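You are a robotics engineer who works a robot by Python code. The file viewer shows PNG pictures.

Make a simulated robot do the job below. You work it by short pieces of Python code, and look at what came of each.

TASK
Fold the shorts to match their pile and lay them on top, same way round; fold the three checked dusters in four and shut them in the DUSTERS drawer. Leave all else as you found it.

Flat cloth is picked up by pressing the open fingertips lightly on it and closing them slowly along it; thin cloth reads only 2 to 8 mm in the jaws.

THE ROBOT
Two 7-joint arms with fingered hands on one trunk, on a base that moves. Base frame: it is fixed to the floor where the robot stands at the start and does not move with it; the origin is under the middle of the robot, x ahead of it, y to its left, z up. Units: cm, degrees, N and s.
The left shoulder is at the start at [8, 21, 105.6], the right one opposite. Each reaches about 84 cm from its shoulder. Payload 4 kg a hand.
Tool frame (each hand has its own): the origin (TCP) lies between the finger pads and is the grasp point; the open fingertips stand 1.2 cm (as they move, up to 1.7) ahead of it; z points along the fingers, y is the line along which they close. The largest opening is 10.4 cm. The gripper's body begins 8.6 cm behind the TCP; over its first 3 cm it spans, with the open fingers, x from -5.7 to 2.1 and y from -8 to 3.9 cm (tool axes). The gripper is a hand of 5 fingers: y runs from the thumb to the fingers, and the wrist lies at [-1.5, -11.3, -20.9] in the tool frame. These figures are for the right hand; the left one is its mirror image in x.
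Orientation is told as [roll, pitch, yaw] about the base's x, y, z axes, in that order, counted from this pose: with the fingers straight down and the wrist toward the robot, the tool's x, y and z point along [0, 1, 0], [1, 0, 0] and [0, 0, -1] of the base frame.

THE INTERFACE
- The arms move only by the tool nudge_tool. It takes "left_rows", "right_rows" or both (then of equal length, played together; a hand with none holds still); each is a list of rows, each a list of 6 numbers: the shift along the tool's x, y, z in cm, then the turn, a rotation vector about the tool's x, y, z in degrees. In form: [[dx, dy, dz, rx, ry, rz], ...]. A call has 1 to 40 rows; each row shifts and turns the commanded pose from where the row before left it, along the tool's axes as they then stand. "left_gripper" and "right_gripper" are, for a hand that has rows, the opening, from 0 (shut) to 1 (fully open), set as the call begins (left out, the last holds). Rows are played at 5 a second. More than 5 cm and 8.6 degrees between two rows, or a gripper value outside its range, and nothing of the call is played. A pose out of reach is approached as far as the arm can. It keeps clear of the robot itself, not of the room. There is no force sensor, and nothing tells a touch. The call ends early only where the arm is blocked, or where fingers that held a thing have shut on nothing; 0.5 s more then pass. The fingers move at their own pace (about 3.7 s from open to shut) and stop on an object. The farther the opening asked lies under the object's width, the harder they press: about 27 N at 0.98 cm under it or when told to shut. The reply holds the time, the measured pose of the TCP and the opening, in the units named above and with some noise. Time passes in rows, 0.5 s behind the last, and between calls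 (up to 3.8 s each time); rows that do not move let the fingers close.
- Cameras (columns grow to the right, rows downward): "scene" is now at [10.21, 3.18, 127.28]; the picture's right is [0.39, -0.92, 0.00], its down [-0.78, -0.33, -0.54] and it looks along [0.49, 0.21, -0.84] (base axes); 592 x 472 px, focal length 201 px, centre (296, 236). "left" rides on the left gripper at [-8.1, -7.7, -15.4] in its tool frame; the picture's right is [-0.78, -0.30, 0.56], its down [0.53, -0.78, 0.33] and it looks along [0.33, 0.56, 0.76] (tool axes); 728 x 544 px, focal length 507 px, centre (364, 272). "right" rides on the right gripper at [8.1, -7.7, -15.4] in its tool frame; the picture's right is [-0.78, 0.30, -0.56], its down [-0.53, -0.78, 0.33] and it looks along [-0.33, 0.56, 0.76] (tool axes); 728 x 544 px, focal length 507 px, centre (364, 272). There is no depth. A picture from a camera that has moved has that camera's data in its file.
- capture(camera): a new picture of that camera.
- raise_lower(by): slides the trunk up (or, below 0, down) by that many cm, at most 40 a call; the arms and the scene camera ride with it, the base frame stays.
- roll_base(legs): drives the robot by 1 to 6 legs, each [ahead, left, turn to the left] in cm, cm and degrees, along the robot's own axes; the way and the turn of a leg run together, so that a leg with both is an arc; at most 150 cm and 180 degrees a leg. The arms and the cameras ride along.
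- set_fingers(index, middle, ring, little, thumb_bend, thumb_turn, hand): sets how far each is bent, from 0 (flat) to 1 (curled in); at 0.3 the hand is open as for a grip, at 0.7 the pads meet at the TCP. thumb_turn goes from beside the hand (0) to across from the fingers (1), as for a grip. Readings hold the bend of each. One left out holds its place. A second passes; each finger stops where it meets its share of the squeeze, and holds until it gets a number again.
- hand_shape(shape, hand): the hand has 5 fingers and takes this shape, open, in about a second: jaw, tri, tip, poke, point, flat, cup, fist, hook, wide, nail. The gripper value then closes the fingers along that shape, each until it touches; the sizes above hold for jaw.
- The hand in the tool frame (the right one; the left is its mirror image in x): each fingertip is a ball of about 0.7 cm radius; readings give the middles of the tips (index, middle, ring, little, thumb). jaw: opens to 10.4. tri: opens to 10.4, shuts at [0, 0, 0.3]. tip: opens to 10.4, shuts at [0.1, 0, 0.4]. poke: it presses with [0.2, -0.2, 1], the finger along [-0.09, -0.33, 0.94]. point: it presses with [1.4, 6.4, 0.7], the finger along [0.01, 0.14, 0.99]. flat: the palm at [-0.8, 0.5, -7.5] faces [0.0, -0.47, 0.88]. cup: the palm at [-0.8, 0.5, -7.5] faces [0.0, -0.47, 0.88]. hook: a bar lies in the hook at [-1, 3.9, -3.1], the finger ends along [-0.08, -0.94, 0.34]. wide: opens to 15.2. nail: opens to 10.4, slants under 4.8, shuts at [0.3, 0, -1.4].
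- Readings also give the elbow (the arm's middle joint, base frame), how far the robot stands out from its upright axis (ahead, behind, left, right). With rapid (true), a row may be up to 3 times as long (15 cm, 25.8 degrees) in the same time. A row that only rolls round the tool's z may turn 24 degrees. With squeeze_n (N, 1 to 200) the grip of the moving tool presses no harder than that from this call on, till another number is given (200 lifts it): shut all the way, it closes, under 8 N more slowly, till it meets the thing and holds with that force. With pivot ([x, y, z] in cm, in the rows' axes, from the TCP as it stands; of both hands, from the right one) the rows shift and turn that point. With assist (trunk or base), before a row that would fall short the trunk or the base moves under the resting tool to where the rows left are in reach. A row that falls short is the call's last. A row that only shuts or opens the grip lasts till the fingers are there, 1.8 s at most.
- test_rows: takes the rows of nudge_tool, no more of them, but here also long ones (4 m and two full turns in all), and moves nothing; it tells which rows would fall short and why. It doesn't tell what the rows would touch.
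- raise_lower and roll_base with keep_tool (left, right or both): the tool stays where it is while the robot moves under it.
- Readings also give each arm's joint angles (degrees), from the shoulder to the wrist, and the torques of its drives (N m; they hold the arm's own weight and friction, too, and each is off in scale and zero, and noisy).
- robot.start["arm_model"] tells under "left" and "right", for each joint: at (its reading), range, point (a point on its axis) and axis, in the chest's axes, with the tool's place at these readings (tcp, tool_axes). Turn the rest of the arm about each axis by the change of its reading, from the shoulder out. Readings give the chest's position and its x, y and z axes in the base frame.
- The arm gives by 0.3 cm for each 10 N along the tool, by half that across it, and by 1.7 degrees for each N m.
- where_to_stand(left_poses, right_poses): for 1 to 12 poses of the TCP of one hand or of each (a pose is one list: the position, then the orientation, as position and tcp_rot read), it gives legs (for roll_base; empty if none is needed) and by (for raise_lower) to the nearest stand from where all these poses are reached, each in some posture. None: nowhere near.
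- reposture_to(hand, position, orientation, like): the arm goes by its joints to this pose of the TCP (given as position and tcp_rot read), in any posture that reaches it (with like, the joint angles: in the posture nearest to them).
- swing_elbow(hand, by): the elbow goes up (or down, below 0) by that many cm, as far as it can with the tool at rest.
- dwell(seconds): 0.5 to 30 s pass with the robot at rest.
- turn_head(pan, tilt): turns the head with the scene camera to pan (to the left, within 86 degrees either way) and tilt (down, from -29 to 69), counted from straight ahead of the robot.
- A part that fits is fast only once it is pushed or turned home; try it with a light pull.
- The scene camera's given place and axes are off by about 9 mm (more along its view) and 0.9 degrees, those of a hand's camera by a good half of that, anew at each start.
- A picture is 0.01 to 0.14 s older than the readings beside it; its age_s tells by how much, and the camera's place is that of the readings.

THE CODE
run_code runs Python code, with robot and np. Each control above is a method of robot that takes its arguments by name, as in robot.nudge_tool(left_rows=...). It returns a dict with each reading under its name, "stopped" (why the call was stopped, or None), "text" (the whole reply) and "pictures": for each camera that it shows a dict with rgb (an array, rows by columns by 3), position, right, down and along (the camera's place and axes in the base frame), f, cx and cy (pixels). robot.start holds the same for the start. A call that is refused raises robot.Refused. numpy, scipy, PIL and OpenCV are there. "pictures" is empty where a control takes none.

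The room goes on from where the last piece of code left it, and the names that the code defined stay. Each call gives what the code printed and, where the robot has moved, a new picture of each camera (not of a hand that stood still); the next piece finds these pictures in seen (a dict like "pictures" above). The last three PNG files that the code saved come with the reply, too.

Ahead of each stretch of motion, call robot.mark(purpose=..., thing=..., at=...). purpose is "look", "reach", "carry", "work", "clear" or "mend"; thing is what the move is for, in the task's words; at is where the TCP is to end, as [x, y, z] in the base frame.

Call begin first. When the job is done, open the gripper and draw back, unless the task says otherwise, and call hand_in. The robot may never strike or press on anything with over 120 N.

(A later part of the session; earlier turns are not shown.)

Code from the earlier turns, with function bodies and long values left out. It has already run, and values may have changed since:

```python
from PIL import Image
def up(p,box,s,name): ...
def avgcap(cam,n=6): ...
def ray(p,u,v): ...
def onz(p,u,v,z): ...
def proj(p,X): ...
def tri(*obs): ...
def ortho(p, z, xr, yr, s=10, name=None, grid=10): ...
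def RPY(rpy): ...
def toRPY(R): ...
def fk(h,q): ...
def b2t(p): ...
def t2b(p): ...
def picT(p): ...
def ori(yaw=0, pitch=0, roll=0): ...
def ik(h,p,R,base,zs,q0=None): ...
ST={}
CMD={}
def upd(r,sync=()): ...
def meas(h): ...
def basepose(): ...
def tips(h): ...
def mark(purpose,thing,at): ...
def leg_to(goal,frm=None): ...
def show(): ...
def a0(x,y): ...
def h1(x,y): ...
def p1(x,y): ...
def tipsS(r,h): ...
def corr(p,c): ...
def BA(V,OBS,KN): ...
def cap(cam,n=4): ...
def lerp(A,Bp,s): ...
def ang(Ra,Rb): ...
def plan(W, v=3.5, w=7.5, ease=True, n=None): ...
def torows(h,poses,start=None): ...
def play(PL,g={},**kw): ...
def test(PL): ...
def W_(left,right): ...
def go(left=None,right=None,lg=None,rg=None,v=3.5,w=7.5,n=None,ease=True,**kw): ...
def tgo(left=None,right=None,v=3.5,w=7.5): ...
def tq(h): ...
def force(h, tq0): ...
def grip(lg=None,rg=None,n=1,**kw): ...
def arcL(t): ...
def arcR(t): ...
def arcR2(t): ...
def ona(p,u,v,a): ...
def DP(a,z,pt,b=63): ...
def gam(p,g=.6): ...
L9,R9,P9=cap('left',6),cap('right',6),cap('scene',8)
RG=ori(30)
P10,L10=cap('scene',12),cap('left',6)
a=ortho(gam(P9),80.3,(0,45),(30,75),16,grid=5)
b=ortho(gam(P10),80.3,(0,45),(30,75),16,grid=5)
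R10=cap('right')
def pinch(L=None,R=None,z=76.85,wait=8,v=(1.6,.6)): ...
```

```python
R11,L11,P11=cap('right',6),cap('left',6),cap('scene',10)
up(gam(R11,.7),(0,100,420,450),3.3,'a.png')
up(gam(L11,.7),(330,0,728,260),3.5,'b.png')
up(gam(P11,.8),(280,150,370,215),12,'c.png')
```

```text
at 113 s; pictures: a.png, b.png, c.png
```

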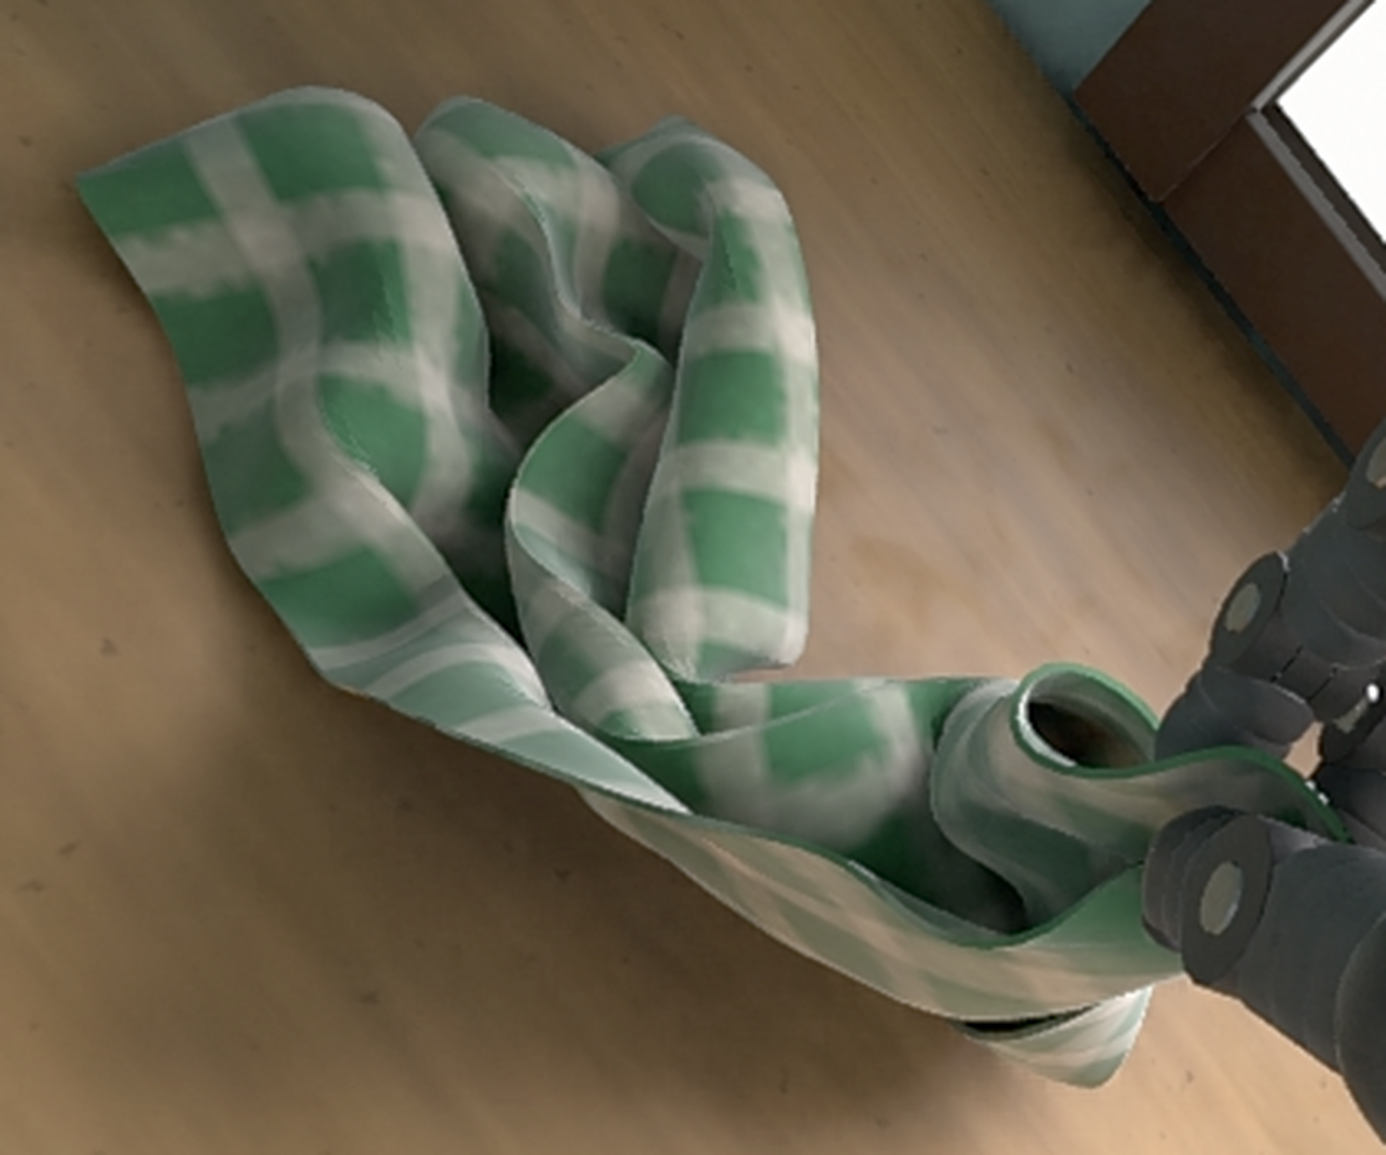

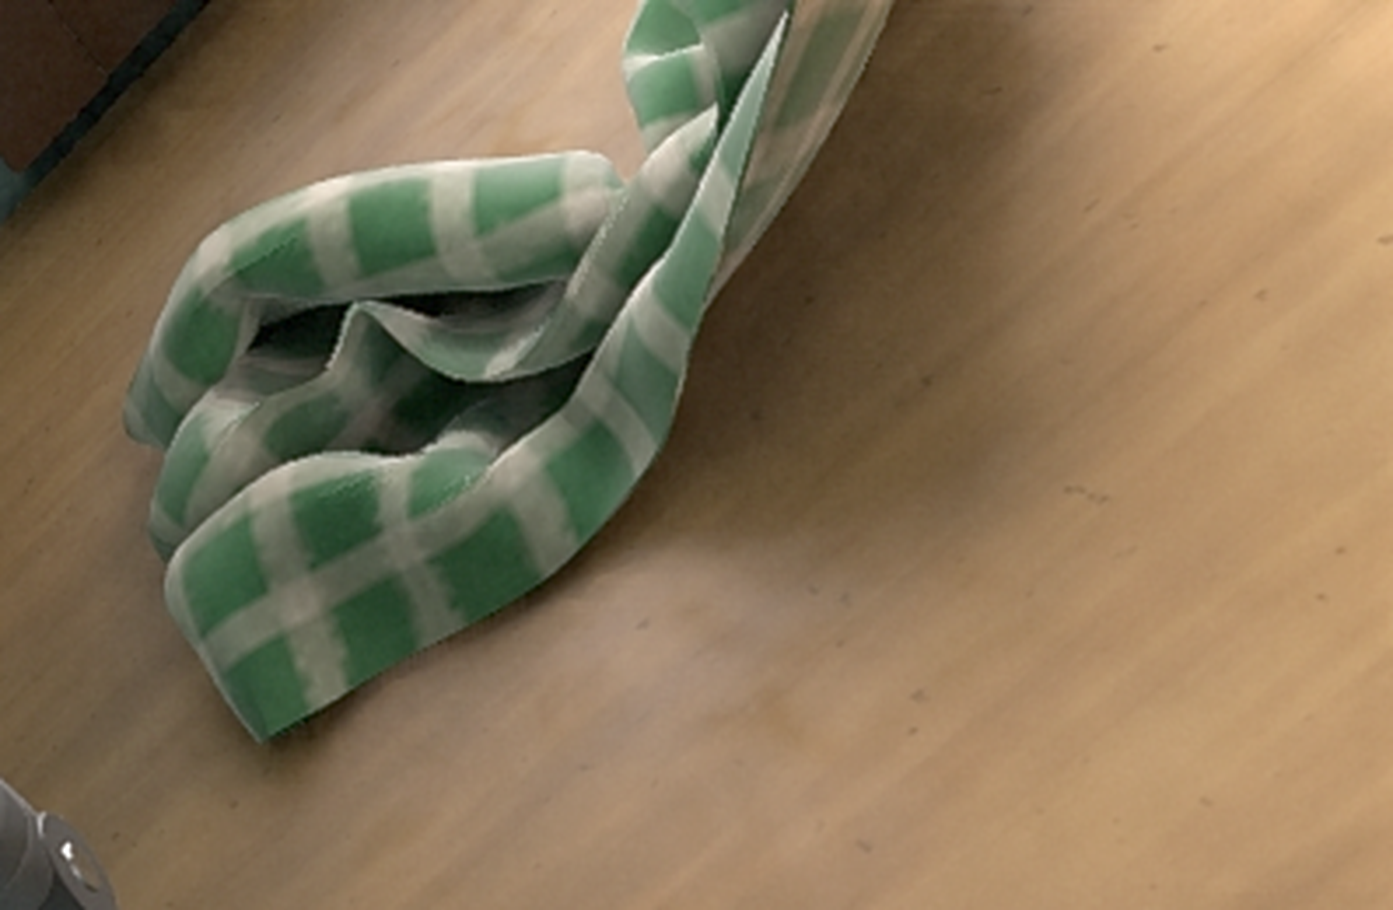

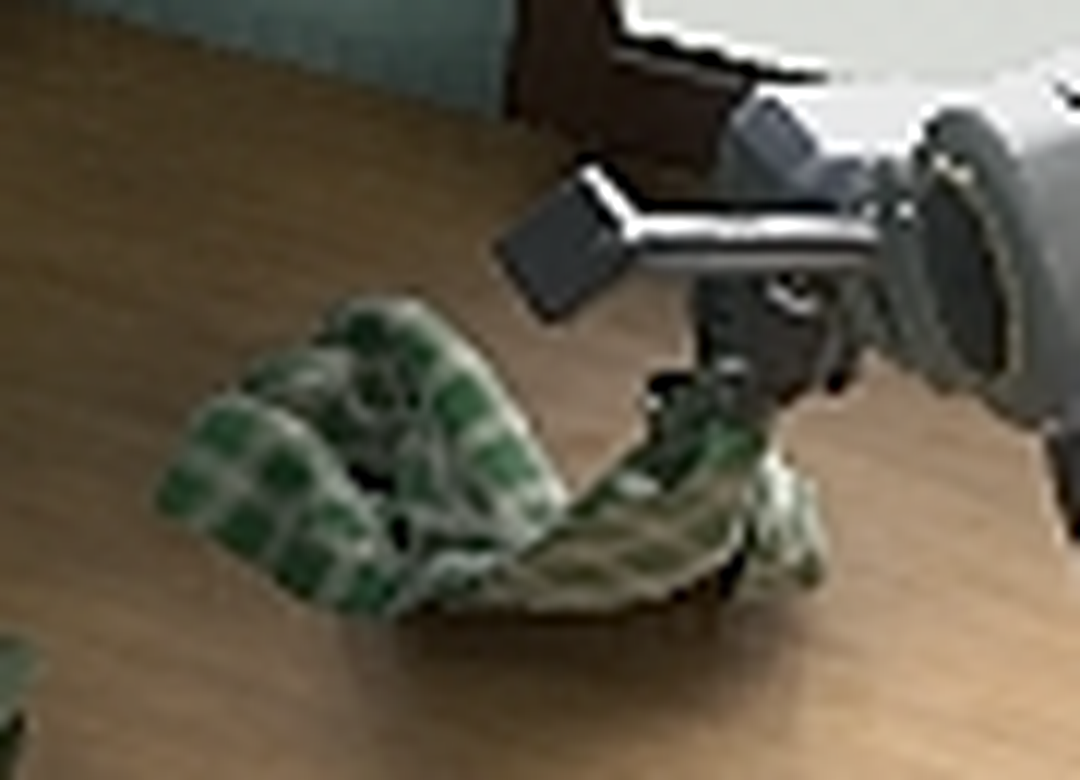

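```python
c1=tri((R11,23.3,153.9),(L11,404.3,211.7)); print(c1)
print('edge pt',tri((R11,235/3.3,100+545/3.3),(L11,330+555/3.5,570/3.5)))
print('hump',tri((R11,300/3.3,100+88/3.3),(L11,330+168/3.5,580/3.5)))
print('cross1',tri((R11,268/3.3,100+232/3.3),(L11,330+303/3.5,600/3.5)))
ortho(gam(L11,.7),77,(40,62),(30,56),35,'a.png',grid=5)
mark('reach','green duster',(49,46,82))
upd(robot.roll_base(legs=[leg_to((-21,15,2))],keep_tool='both'),('left','right'))
show()
```

```text
(array([46.8, 49.6, 77.4]), [0.0, 0.0])
edge pt (array([45.04, 42.39, 76.98]), [0.11, 0.11])
hump (array([49.66, 48.61, 80.3 ]), [0.08, 0.08])
cross1 (array([48.17, 46.81, 78.64]), [0.17, 0.17])
t 116.0 base [-21.06  14.98   1.8 ] chest z 119.16
left [27.91 52.16 91.98] z [ 0.08 -0.02 -1.  ] y [ 0.98 -0.18  0.09] w 5.21 err [0. 0. 0.] q [ 51.  30. -24. 100.  36. -90. -26.] elb [-6.19 47.51 92.3 ]
right [43.92 29.22 91.96] z [ 0.15  0.08 -0.99] y [0.89 0.42 0.17] w 0.65 err [0. 0. 0.] q [-14.  58. -36.  54.  14. -60.  23.] elb [ 11.62   0.02 101.9 ]
at 116 s; pictures: scene, a.png
```

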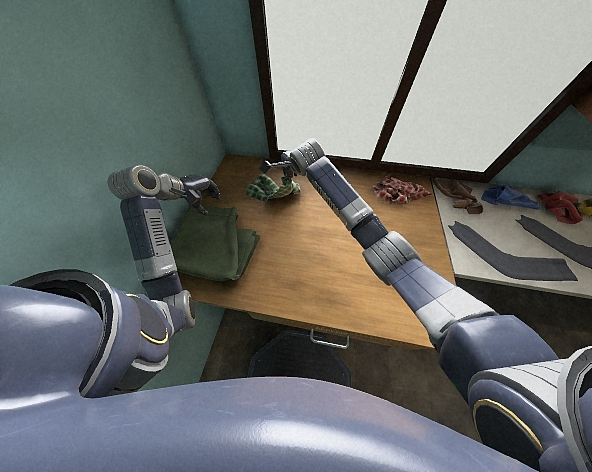

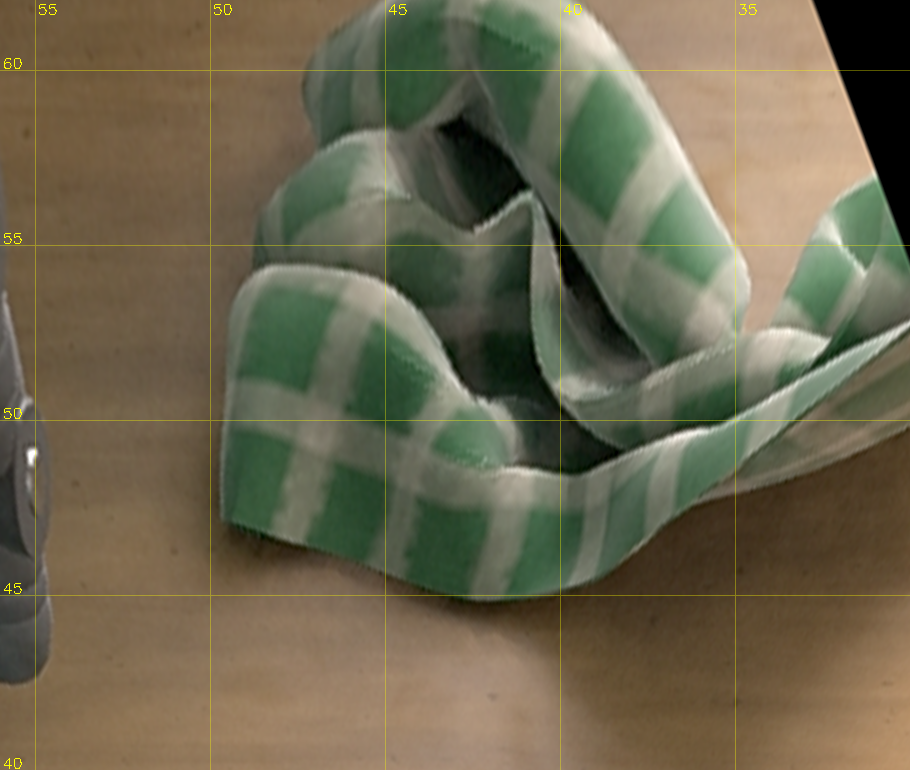

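```python
LG=ori(-20)
r=tgo(left=[((46,48,85),LG),((46.9,47.8,77),LG)])
if 'every row' in r['text']:
    mark('reach','green duster',(46.9,47.8,77.05))
    go(left=[((43,48.5,87),ori(-18)),((46.9,47.8,82.5),LG)],lg=.33,v=3)
    T0=pinch(L=((46.9,47.8,77.05),LG),v=(1.3,.6))
```

```text
TEST 9 rows: every row is in reach
left fingertips at the last pose, as now bent (base frame): [[103.1, 61.8, 76.7], [103.9, 63.3, 76.7], [104.7, 64.8, 77.0], [105.7, 66.0, 78.3], [97.5, 65.5, 76.8]]
left press [0.01 0.94 4.07] tips z [76.32 76.37 76.74 77.91 76.33]
at 120 s; pictures: scene, left
```

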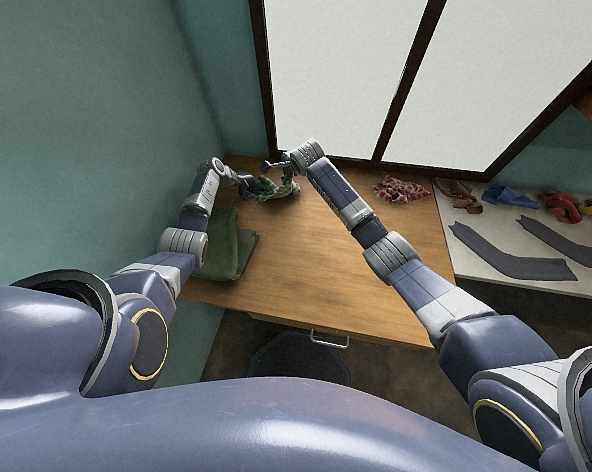

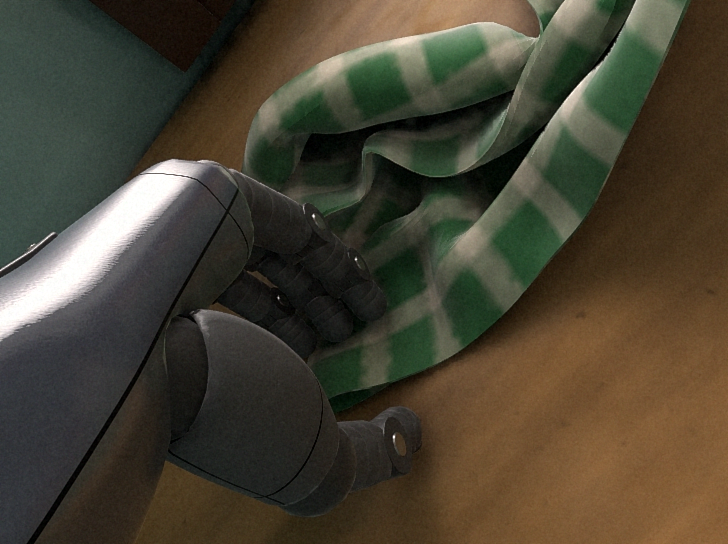

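```python
mark('work','green duster',(46.9,47.8,77.05))
grip(lg=0,n=6)
print(ST['left_fingertips'])
mark('carry','green duster',(42,49,92))
go(left=[((46.9,47.8,80),LG),((42,49.5,92),ori(-15,10))],right=[((44,29,92.5),ori(25,10)),((42,26.5,93),ori(15,10))],v=[1.5,2.5])
show()
```

```text
[[-0.71, 0.6, 0.51], [0.94, 0.29, 0.44], [2.76, -0.06, 0.09], [4.27, 0.23, -1.21], [-0.09, -0.84, 0.28]]
t 125.5 base [-21.06  14.98   1.8 ] chest z 119.17
left [41.91 49.53 92.03] z [ 0.17 -0.05 -0.98] y [ 0.95 -0.25  0.18] w 0.0 err [-0.09  0.03  0.03] q [ 36.  45. -23.  72.  39. -72. -27.] elb [ 1.66 49.08 96.8 ]
right [41.98 26.42 93.04] z [ 0.17  0.04 -0.99] y [0.95 0.26 0.17] w 0.65 err [-0.02 -0.08  0.04] q [-13.  54. -37.  64.   5. -70.  35.] elb [ 10.64  -0.84 100.4 ]
at 126 s; pictures: scene, right, left
```

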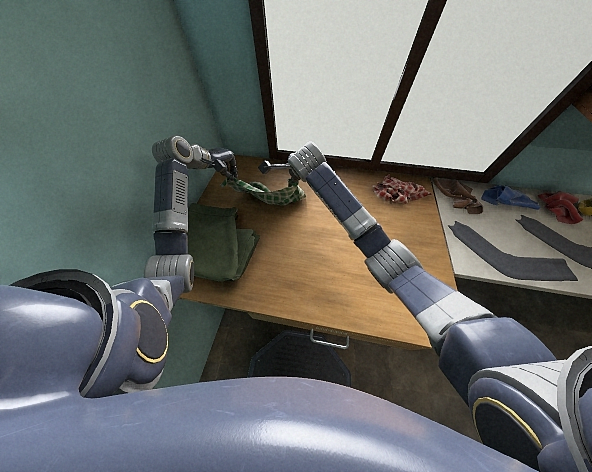

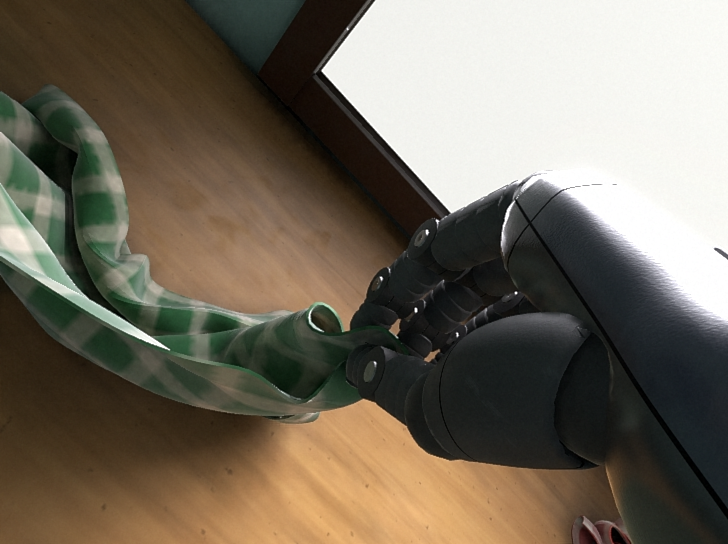

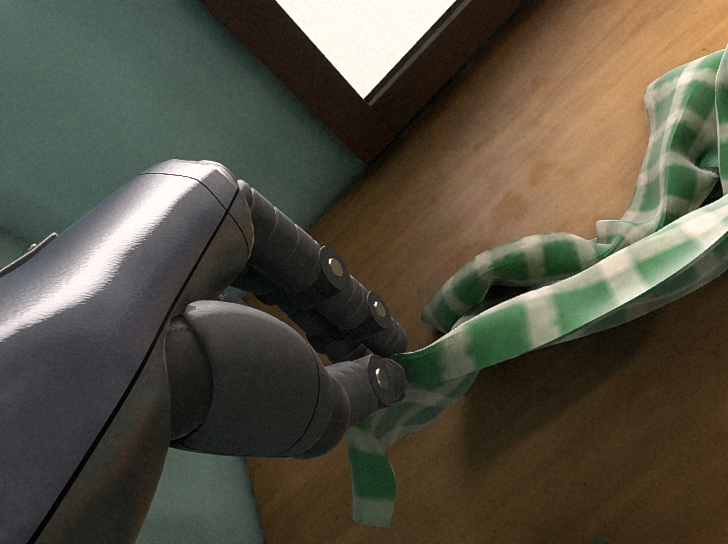

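```python
mark('carry','green duster',(36,18,116))
upd(robot.raise_lower(by=14),('left','right'))
WL=[((40,44,116),ori(-12,18)),((34,28,117),ori(-10,20))]; WR=[((40,18,116),ori(12,18)),((34,1,117),ori(10,20))]
r=tgo(left=WL,right=WR)
if 'every row' in r['text']:
    go(left=WL,right=WR,v=3); show()
    P12=cap('scene',8); up(gam(P12,.8),(230,110,420,270),6,'a.png')
```

```text
TEST 10 rows: every row is in reach
left fingertips at the last pose, as now bent (base frame): [[85.2, 45.3, 116.8], [85.4, 46.9, 116.8], [85.6, 48.8, 117.0], [85.8, 50.3, 118.4], [84.1, 46.3, 116.6]]
right fingertips at the last pose, as now bent (base frame): [[82.4, 20.1, 117.3], [82.0, 18.3, 117.1], [81.9, 16.7, 117.3], [81.6, 15.2, 118.6], [81.0, 19.7, 117.0]]
t 131.5 base [-21.06  14.98   1.8 ] chest z 133.18
left [ 33.92  27.68 117.1 ] z [ 0.33 -0.06 -0.94] y [ 0.93 -0.17  0.34] w 0.0 err [-0.08 -0.32  0.1 ] q [ 18.  39. -33. 112.  13. -86.  15.] elb [  2.24  43.21 108.7 ]
right [ 33.88   0.82 117.  ] z [ 0.34  0.06 -0.94] y [0.92 0.16 0.34] w 0.62 err [-0.12 -0.18  0.  ] q [ 23.  35. -30. 116.  14. -88.  11.] elb [  2.26 -12.4  107.7 ]
at 134 s; pictures: scene, right, left, a.png
```

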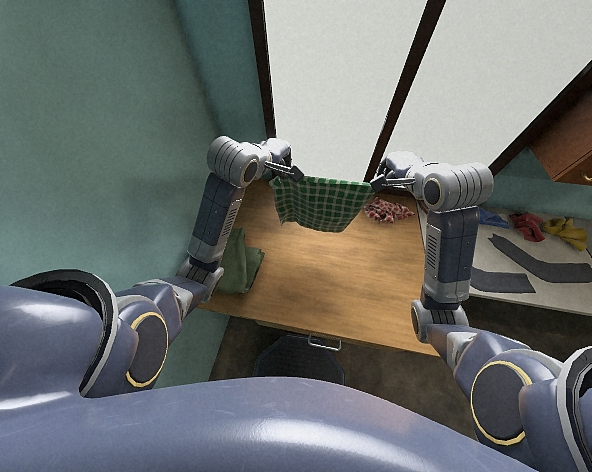

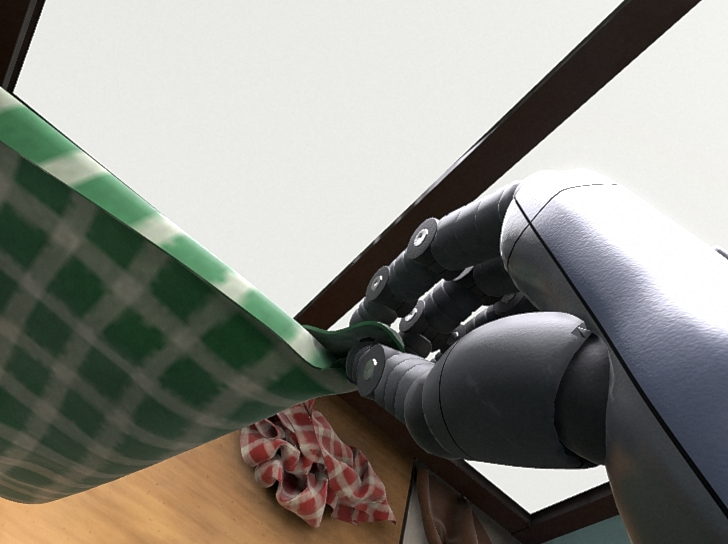

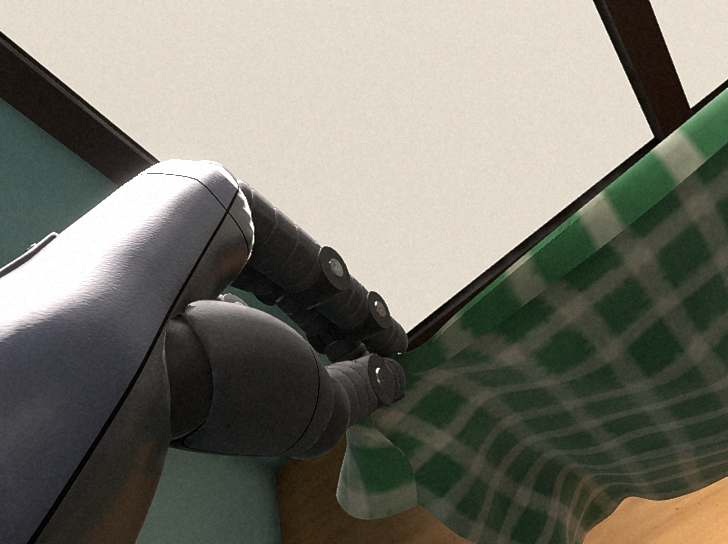

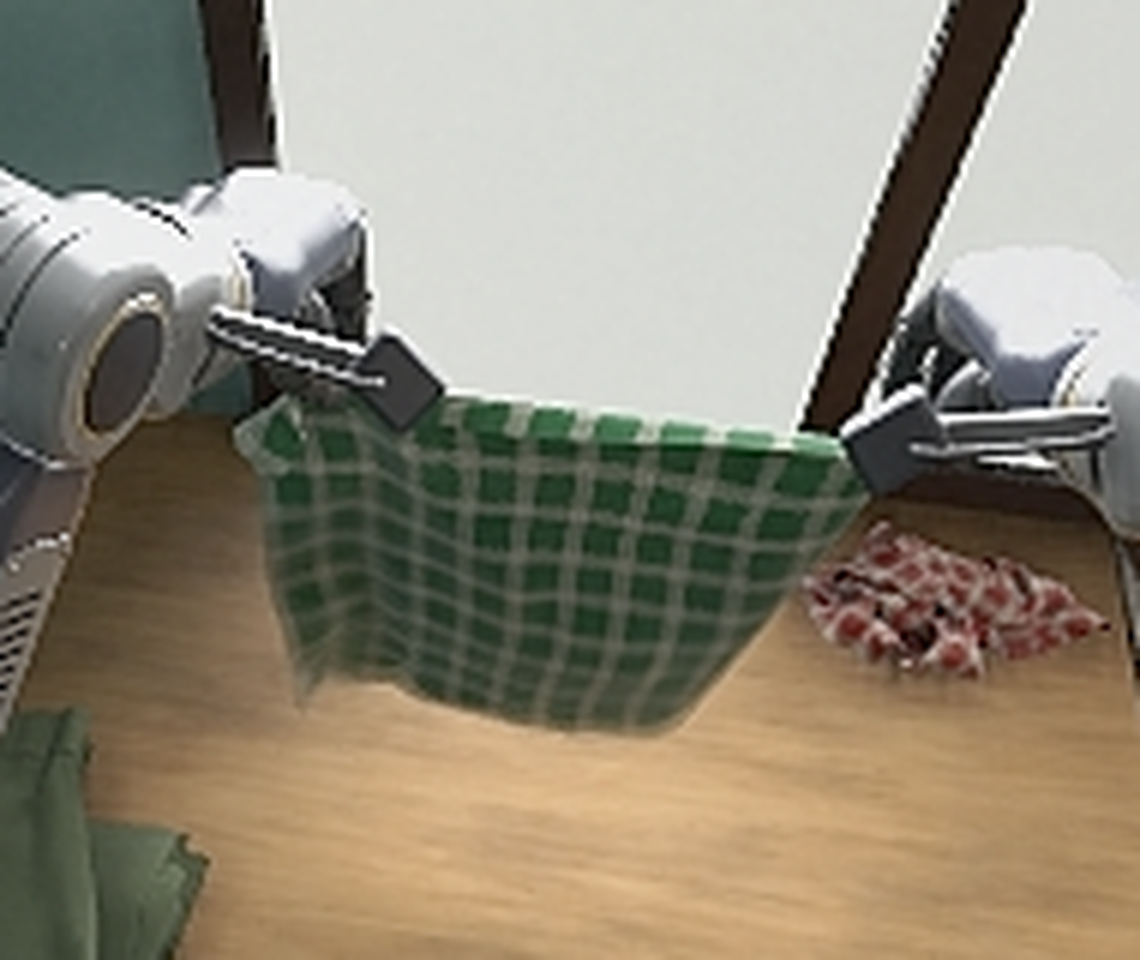

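```python
print(ona(P12,230+600/6,110+735/6,34),ona(P12,230+303/6,110+705/6,34),ona(P12,230+672/6,110+730/6,36))
mark('carry','green duster',(12,6,117))
upd(robot.roll_base(legs=[leg_to((-43,7,0))]),('left','right'))
upd(robot.turn_head(pan=0,tilt=52))
show()
def PP(a,z,pt,bl,d,yw=10): return ((a,bl,z),ori(-yw,pt)),((a,bl-d,z),ori(yw,pt))
d=np.linalg.norm(CMD['left'][0]-CMD['right'][0]); print(d)
pts=[PP(7,109,20,19.5,26.7),PP(14,102,15,19.5,26.7),PP(25,91,8,19.5,26.7)]
tgo(left=[p[0] for p in pts],right=[p[1] for p in pts])
```

```text
[34.   11.39 89.96] [34.   31.24 88.7 ] [36.    6.64 88.76]
t 137.2 base [-42.93   7.12   0.5 ] chest z 133.18
left [ 12.24  18.02 117.16] z [ 0.33 -0.07 -0.94] y [ 0.92 -0.19  0.34] w 0.0 err [ 0.33  0.17 -0.16] q [ 18.  39. -33. 112.  13. -86.  15.] elb [-18.89  34.39 108.7 ]
right [ 11.28  -8.86 117.01] z [ 0.34  0.05 -0.94] y [0.93 0.13 0.34] w 0.62 err [ 0.31  0.22 -0.12] q [ 23.  35. -30. 116.  14. -88.  11.] elb [-20.71 -21.09 107.7 ]
26.94186890325169
TEST 12 rows: every row is in reach
left fingertips at the last pose, as now bent (base frame): [[75.3, 38.5, 90.4], [75.5, 40.1, 90.4], [75.8, 42.0, 90.7], [76.3, 43.4, 92.1], [74.3, 39.4, 90.4]]
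right fingertips at the last pose, as now bent (base frame): [[72.8, 13.7, 90.8], [72.2, 11.8, 90.6], [72.2, 10.2, 90.9], [72.3, 8.7, 92.2], [71.4, 13.3, 90.9]]
at 138 s; pictures: scene, right, left
```

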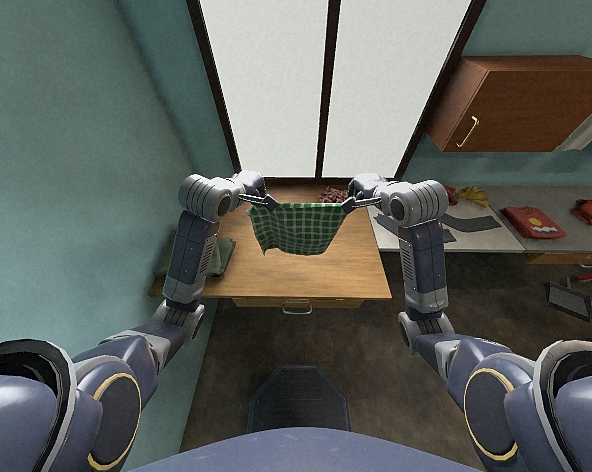

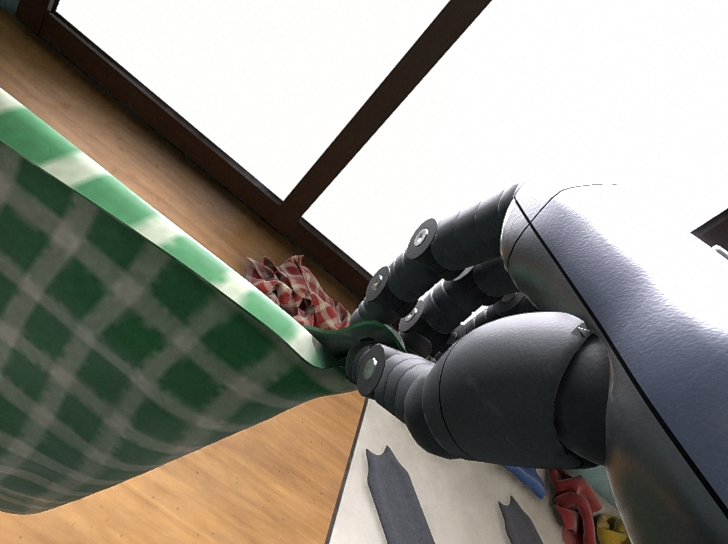

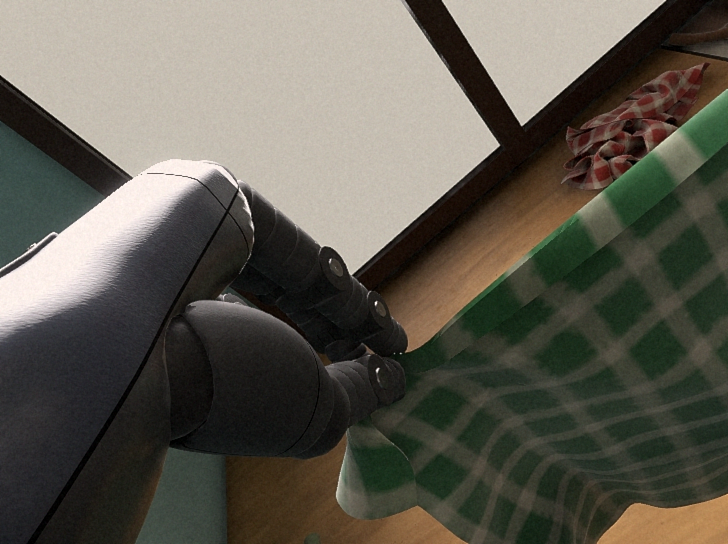

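```python
pts=[PP(7,108,20,19.5,26.7),PP(12,103,16,19.5,26.7),PP(29,90,8,19.5,26.7)]
r=tgo(left=[p[0] for p in pts],right=[p[1] for p in pts])
if 'every row' in r['text']:
    mark('work','green duster',(29,19.5,90))
    go(left=[p[0] for p in pts],right=[p[1] for p in pts],v=[2.5,2.2,2.4]); show()
    P12=cap('scene',8); up(gam(P12,.8),(230,190,370,300),8,'a.png')
```

```text
TEST 13 rows: every row is in reach
left fingertips at the last pose, as now bent (base frame): [[79.3, 37.9, 89.3], [79.5, 39.5, 89.4], [79.8, 41.4, 89.6], [80.3, 42.8, 91.1], [78.2, 38.9, 89.4]]
right fingertips at the last pose, as now bent (base frame): [[76.7, 13.1, 89.7], [76.2, 11.2, 89.6], [76.2, 9.6, 89.9], [76.2, 8.1, 91.2], [75.3, 12.7, 89.9]]
t 146.0 base [-42.94   7.13   0.5 ] chest z 133.18
left [29.42 19.63 89.78] z [ 0.14 -0.02 -0.99] y [ 0.98 -0.17  0.14] w 0.0 err [ 0.42  0.13 -0.22] q [  6.  50. -34.  34.  22. -35.   5.] elb [-13.47  31.25 112.6 ]
right [29.32 -7.06 89.76] z [ 0.13  0.02 -0.99] y [0.98 0.17 0.13] w 0.62 err [ 0.32  0.14 -0.24] q [  7.  49. -33.  36.  22. -36.   3.] elb [-13.72 -17.82 112.2 ]
at 146 s; pictures: scene, right, left, a.png
```

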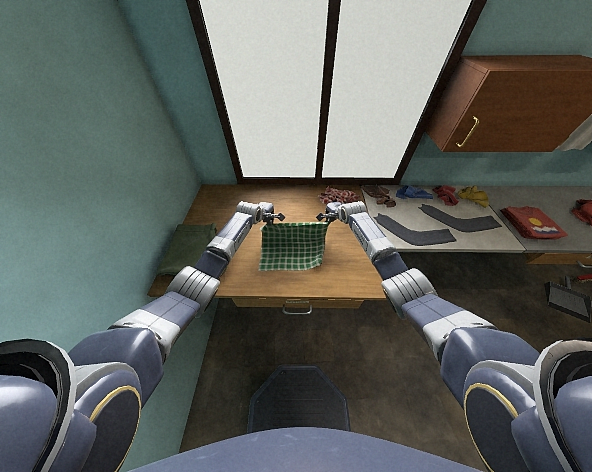

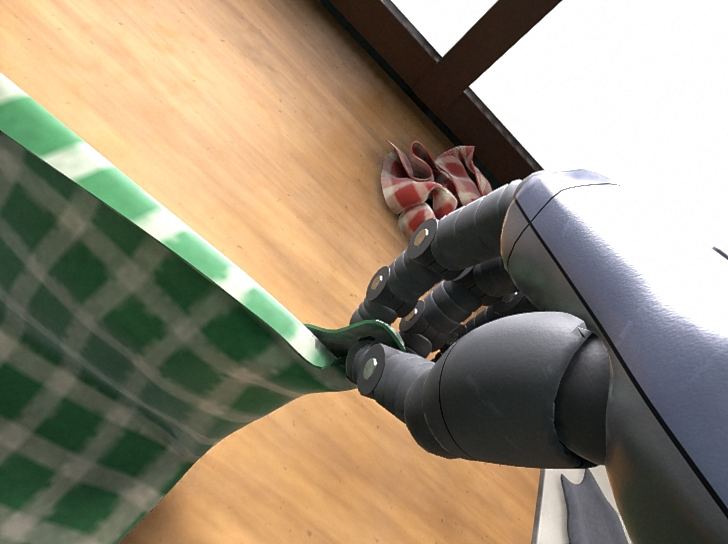

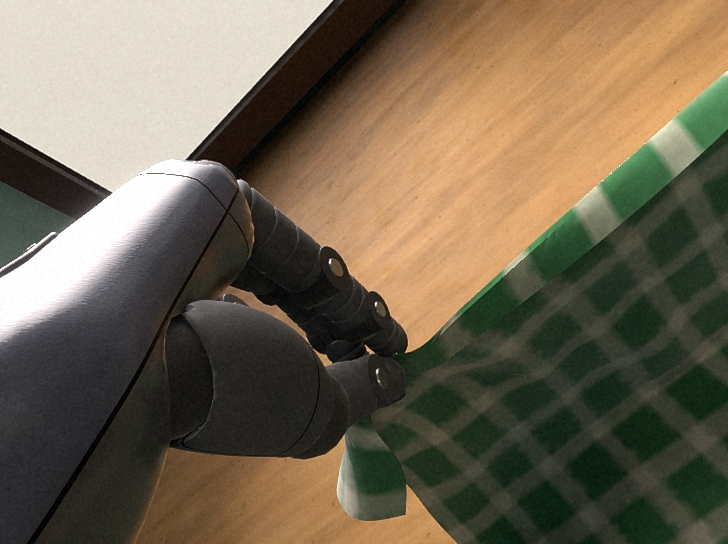

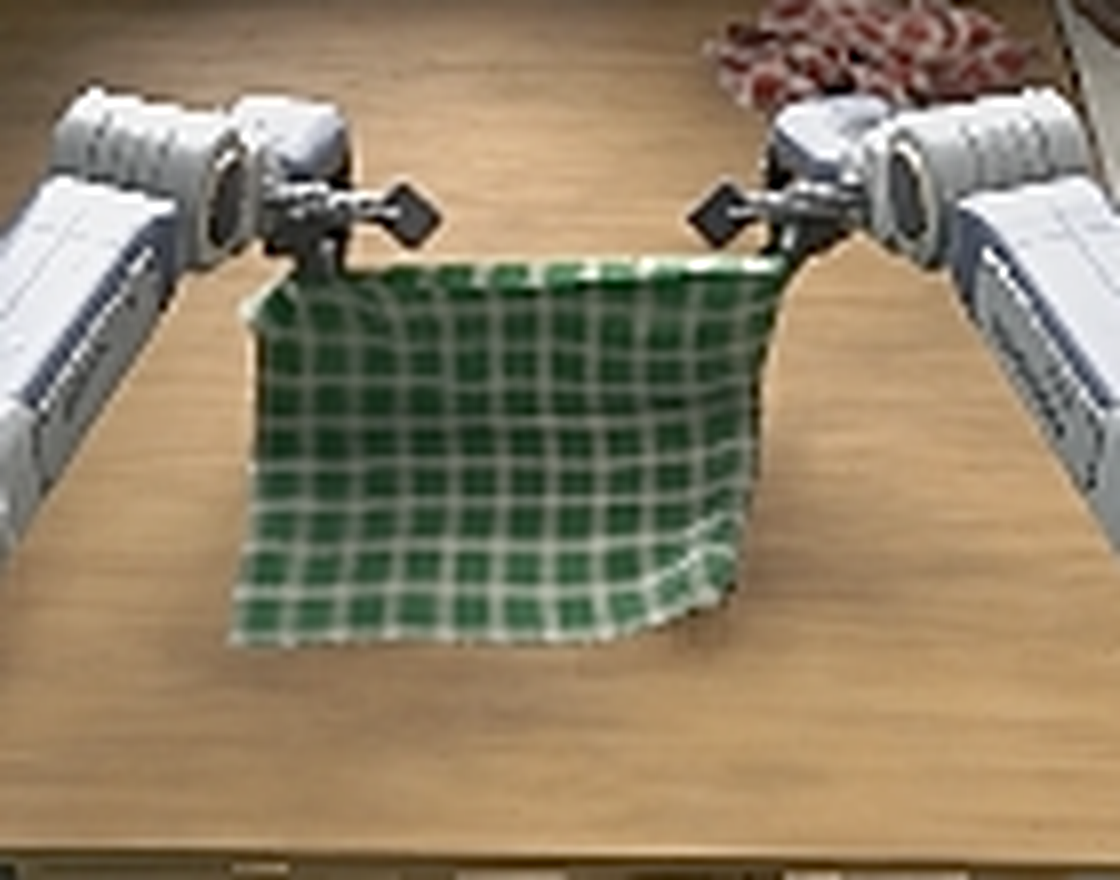

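```python
mark('work','green duster',(41.5,19.5,78))
upd(robot.roll_base(legs=[leg_to((-27,7,0))],keep_tool='both'))
upd(robot.raise_lower(by=-14,keep_tool='both'))
def resync(*hs):
    r=robot.capture(camera='scene'); upd(r)
    for h in hs or('left','right'): CMD[h]=meas(h)
resync(); show()
pts=[PP(37,83,0,19.5,26.7),PP(42,78.3,-10,19.5,26.7)]
r=tgo(left=[p[0] for p in pts],right=[p[1] for p in pts])
if 'every row' in r['text']:
    go(left=[p[0] for p in pts],right=[p[1] for p in pts],v=2); show()
    P12=cap('scene',8); ortho(gam(P12,.8),76.4,(0,55),(-20,35),18,'a.png',grid=5)
```

```text
t 152.9 base [-27.49   6.43  -0.1 ] chest z 119.43
left [29.19 19.63 89.92] z [ 0.14 -0.02 -0.99] y [ 0.98 -0.17  0.14] w 0.0 err [0. 0. 0.] q [ 21.  28. -36.  99.  10. -76.  10.] elb [-7.61 33.34 92.3 ]
right [29.18 -6.96 89.9 ] z [ 0.13  0.02 -0.99] y [0.98 0.17 0.14] w 0.62 err [0. 0. 0.] q [ 19.  28. -33.  98.  10. -77.   8.] elb [ -7.91 -19.48  92.1 ]
TEST 6 rows: every row is in reach
left fingertips at the last pose, as now bent (base frame): [[91.7, 36.0, 77.6], [91.9, 37.6, 77.7], [92.3, 39.5, 78.1], [93.2, 40.7, 79.4], [90.7, 36.9, 78.0]]
right fingertips at the last pose, as now bent (base frame): [[89.2, 11.0, 77.6], [88.6, 9.1, 77.6], [88.7, 7.5, 77.9], [89.2, 6.0, 79.1], [87.9, 10.6, 78.1]]
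t 155.5 base [-27.49   6.43  -0.1 ] chest z 119.43
left [42.1  19.55 78.17] z [-0.17  0.03 -0.99] y [ 0.97 -0.17 -0.17] w 0.0 err [ 0.1   0.05 -0.13] q [  3.  58. -31.  30.  25. -57.   3.] elb [  5.38  29.62 102.2 ]
right [42.02 -7.18 78.22] z [-0.17 -0.03 -0.98] y [ 0.97  0.17 -0.17] w 0.62 err [ 0.02  0.02 -0.08] q [  2.  58. -28.  29.  23. -57.   1.] elb [  5.17 -16.32 102.1 ]
at 155 s; pictures: scene, right, left, a.png
```

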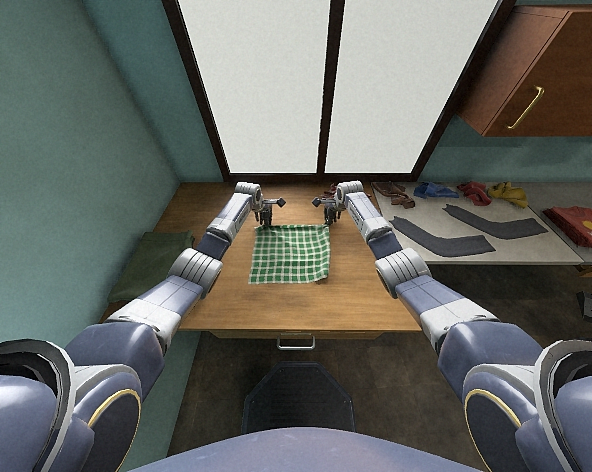

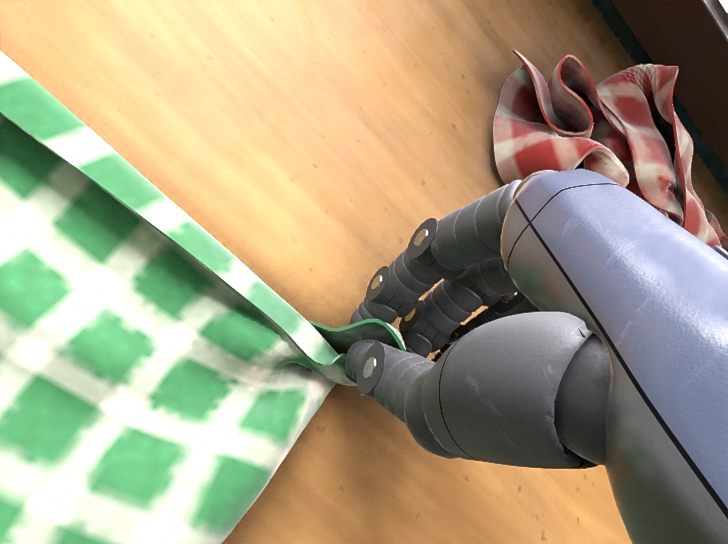

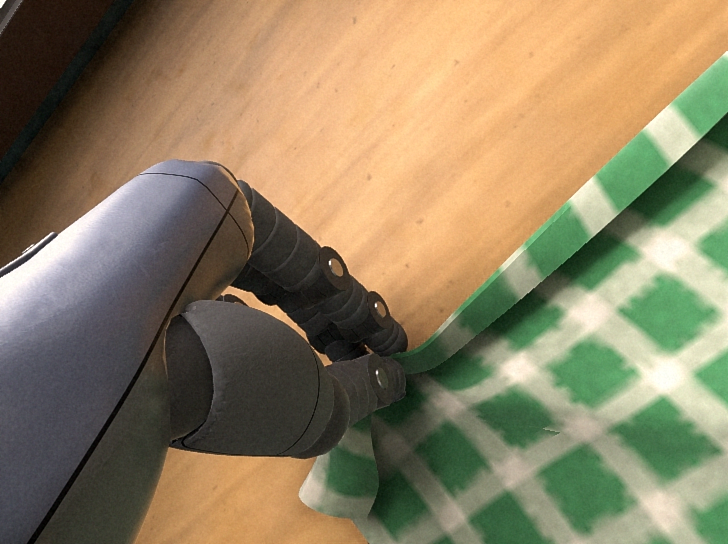

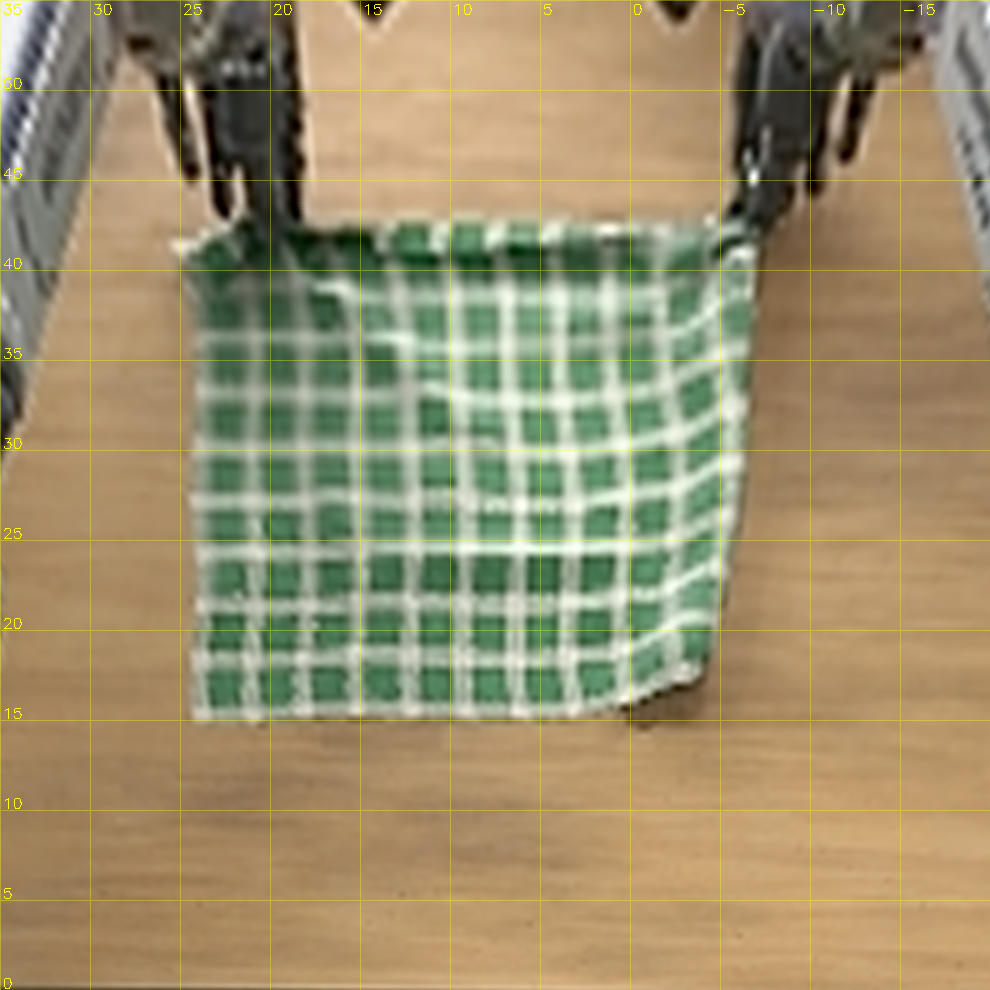

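```python
mark('clear','green duster',(44,21,88))
go(left=[((42.6,19.5,77.7),ori(-10,-10))],right=[((42.6,-7.2,77.7),ori(10,-10))],n=1)
grip(.2,.2,n=4)
go(left=[((46,19.8,77.7),ori(-10,-3)),((46.5,20,80),ori(-10,0)),((38,25,89),ori(-15,0))],right=[((46,-7.5,77.7),ori(10,-3)),((46.5,-8,80),ori(10,0)),((30,-14,89),ori(30,0))],v=[1.3,1.8,3.2])
show()
P13=cap('scene',10); ortho(gam(P13,.8),76.4,(0,55),(-20,35),18,'a.png',grid=5)
```

```text
t 162.4 base [-27.49   6.43  -0.1 ] chest z 119.24
left [38.07 25.03 88.86] z [ 0.  0. -1.] y [ 0.97 -0.26 -0.  ] w 2.21 err [ 0.07  0.03 -0.14] q [ 20.  48. -32.  69.  26. -73.  -3.] elb [ 0.32 35.74 97.9 ]
right [ 29.99 -14.06  88.91] z [-0. -0. -1.] y [ 0.87  0.5  -0.  ] w 2.08 err [-0.01 -0.06 -0.09] q [ 28.  38. -28.  85.  35. -84. -24.] elb [ -5.01 -23.3   94.4 ]
at 162 s; pictures: scene, right, left, a.png
```

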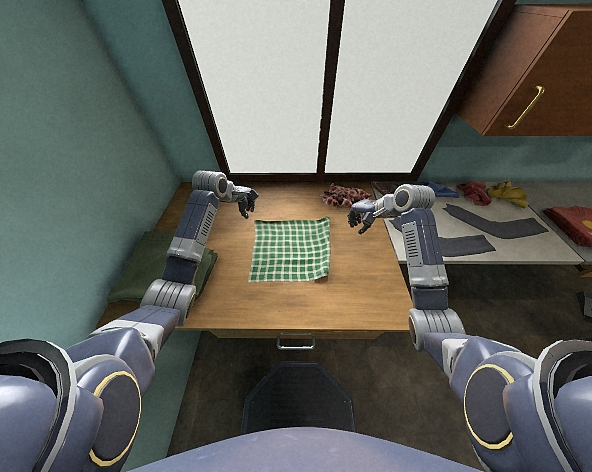

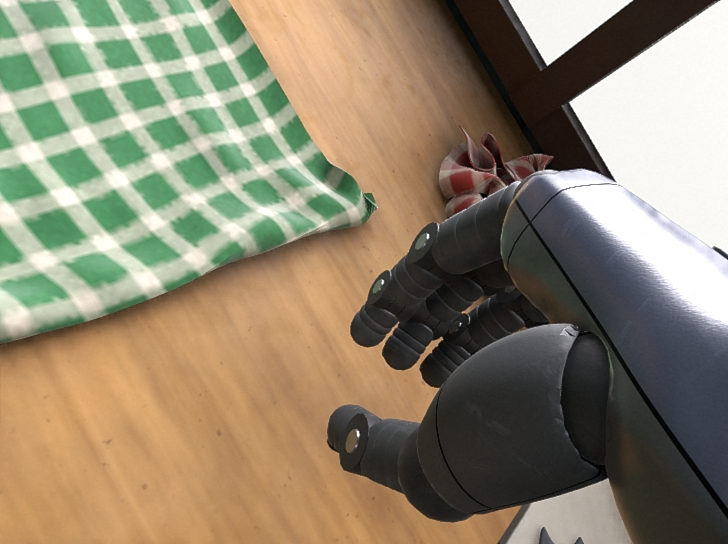

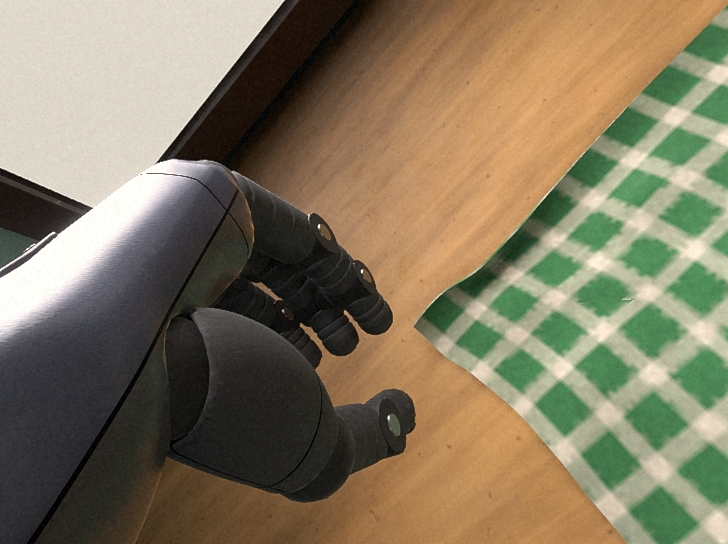

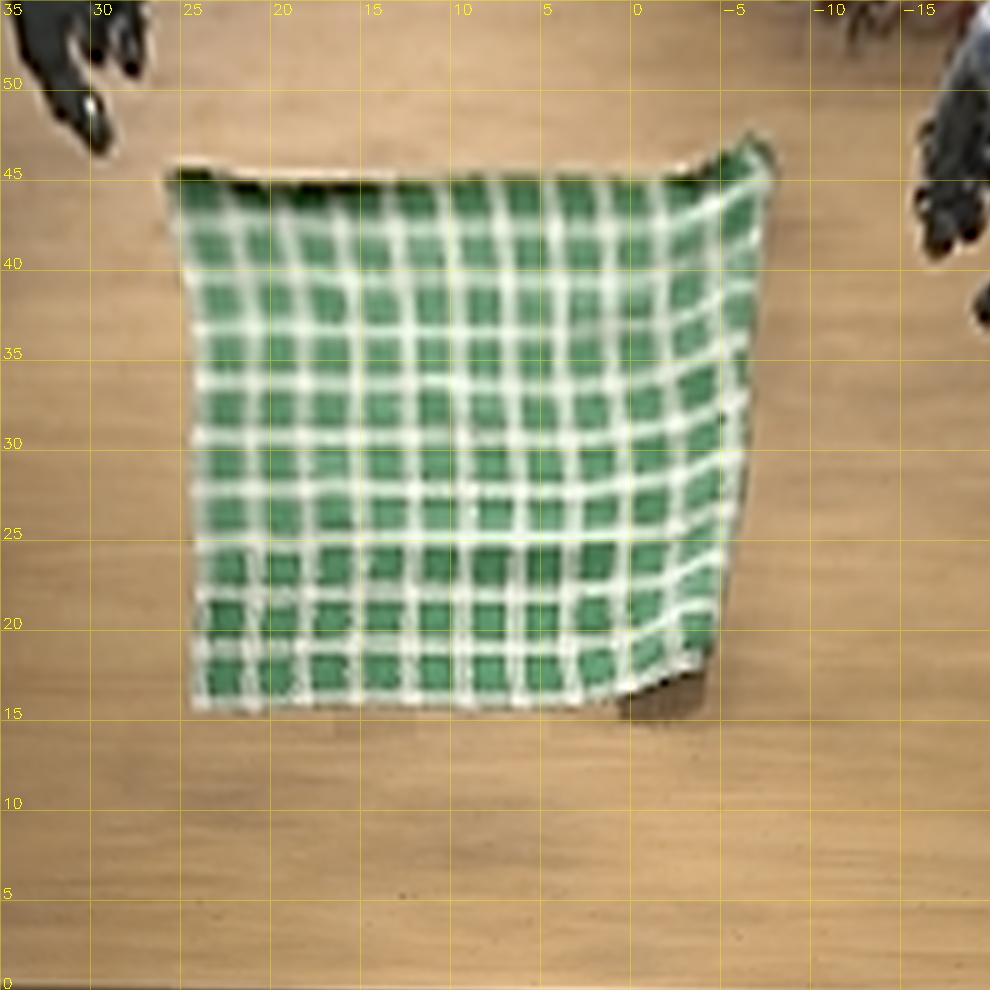

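```python
R13,L13=cap('right',6),cap('left',6)
up(R13,(150,60,420,340),4,'a.png')
a=ortho(L13,76.6,(25,52),(8,30),30,grid=5); b=ortho(R13,77,(25,52),(-12,8),30,grid=5)
Image.fromarray(np.hstack([a,b])).save('b.png')
up(gam(P13,.7),(240,208,345,290),12,'c.png')
```

```text
at 162 s; pictures: a.png, b.png, c.png
```

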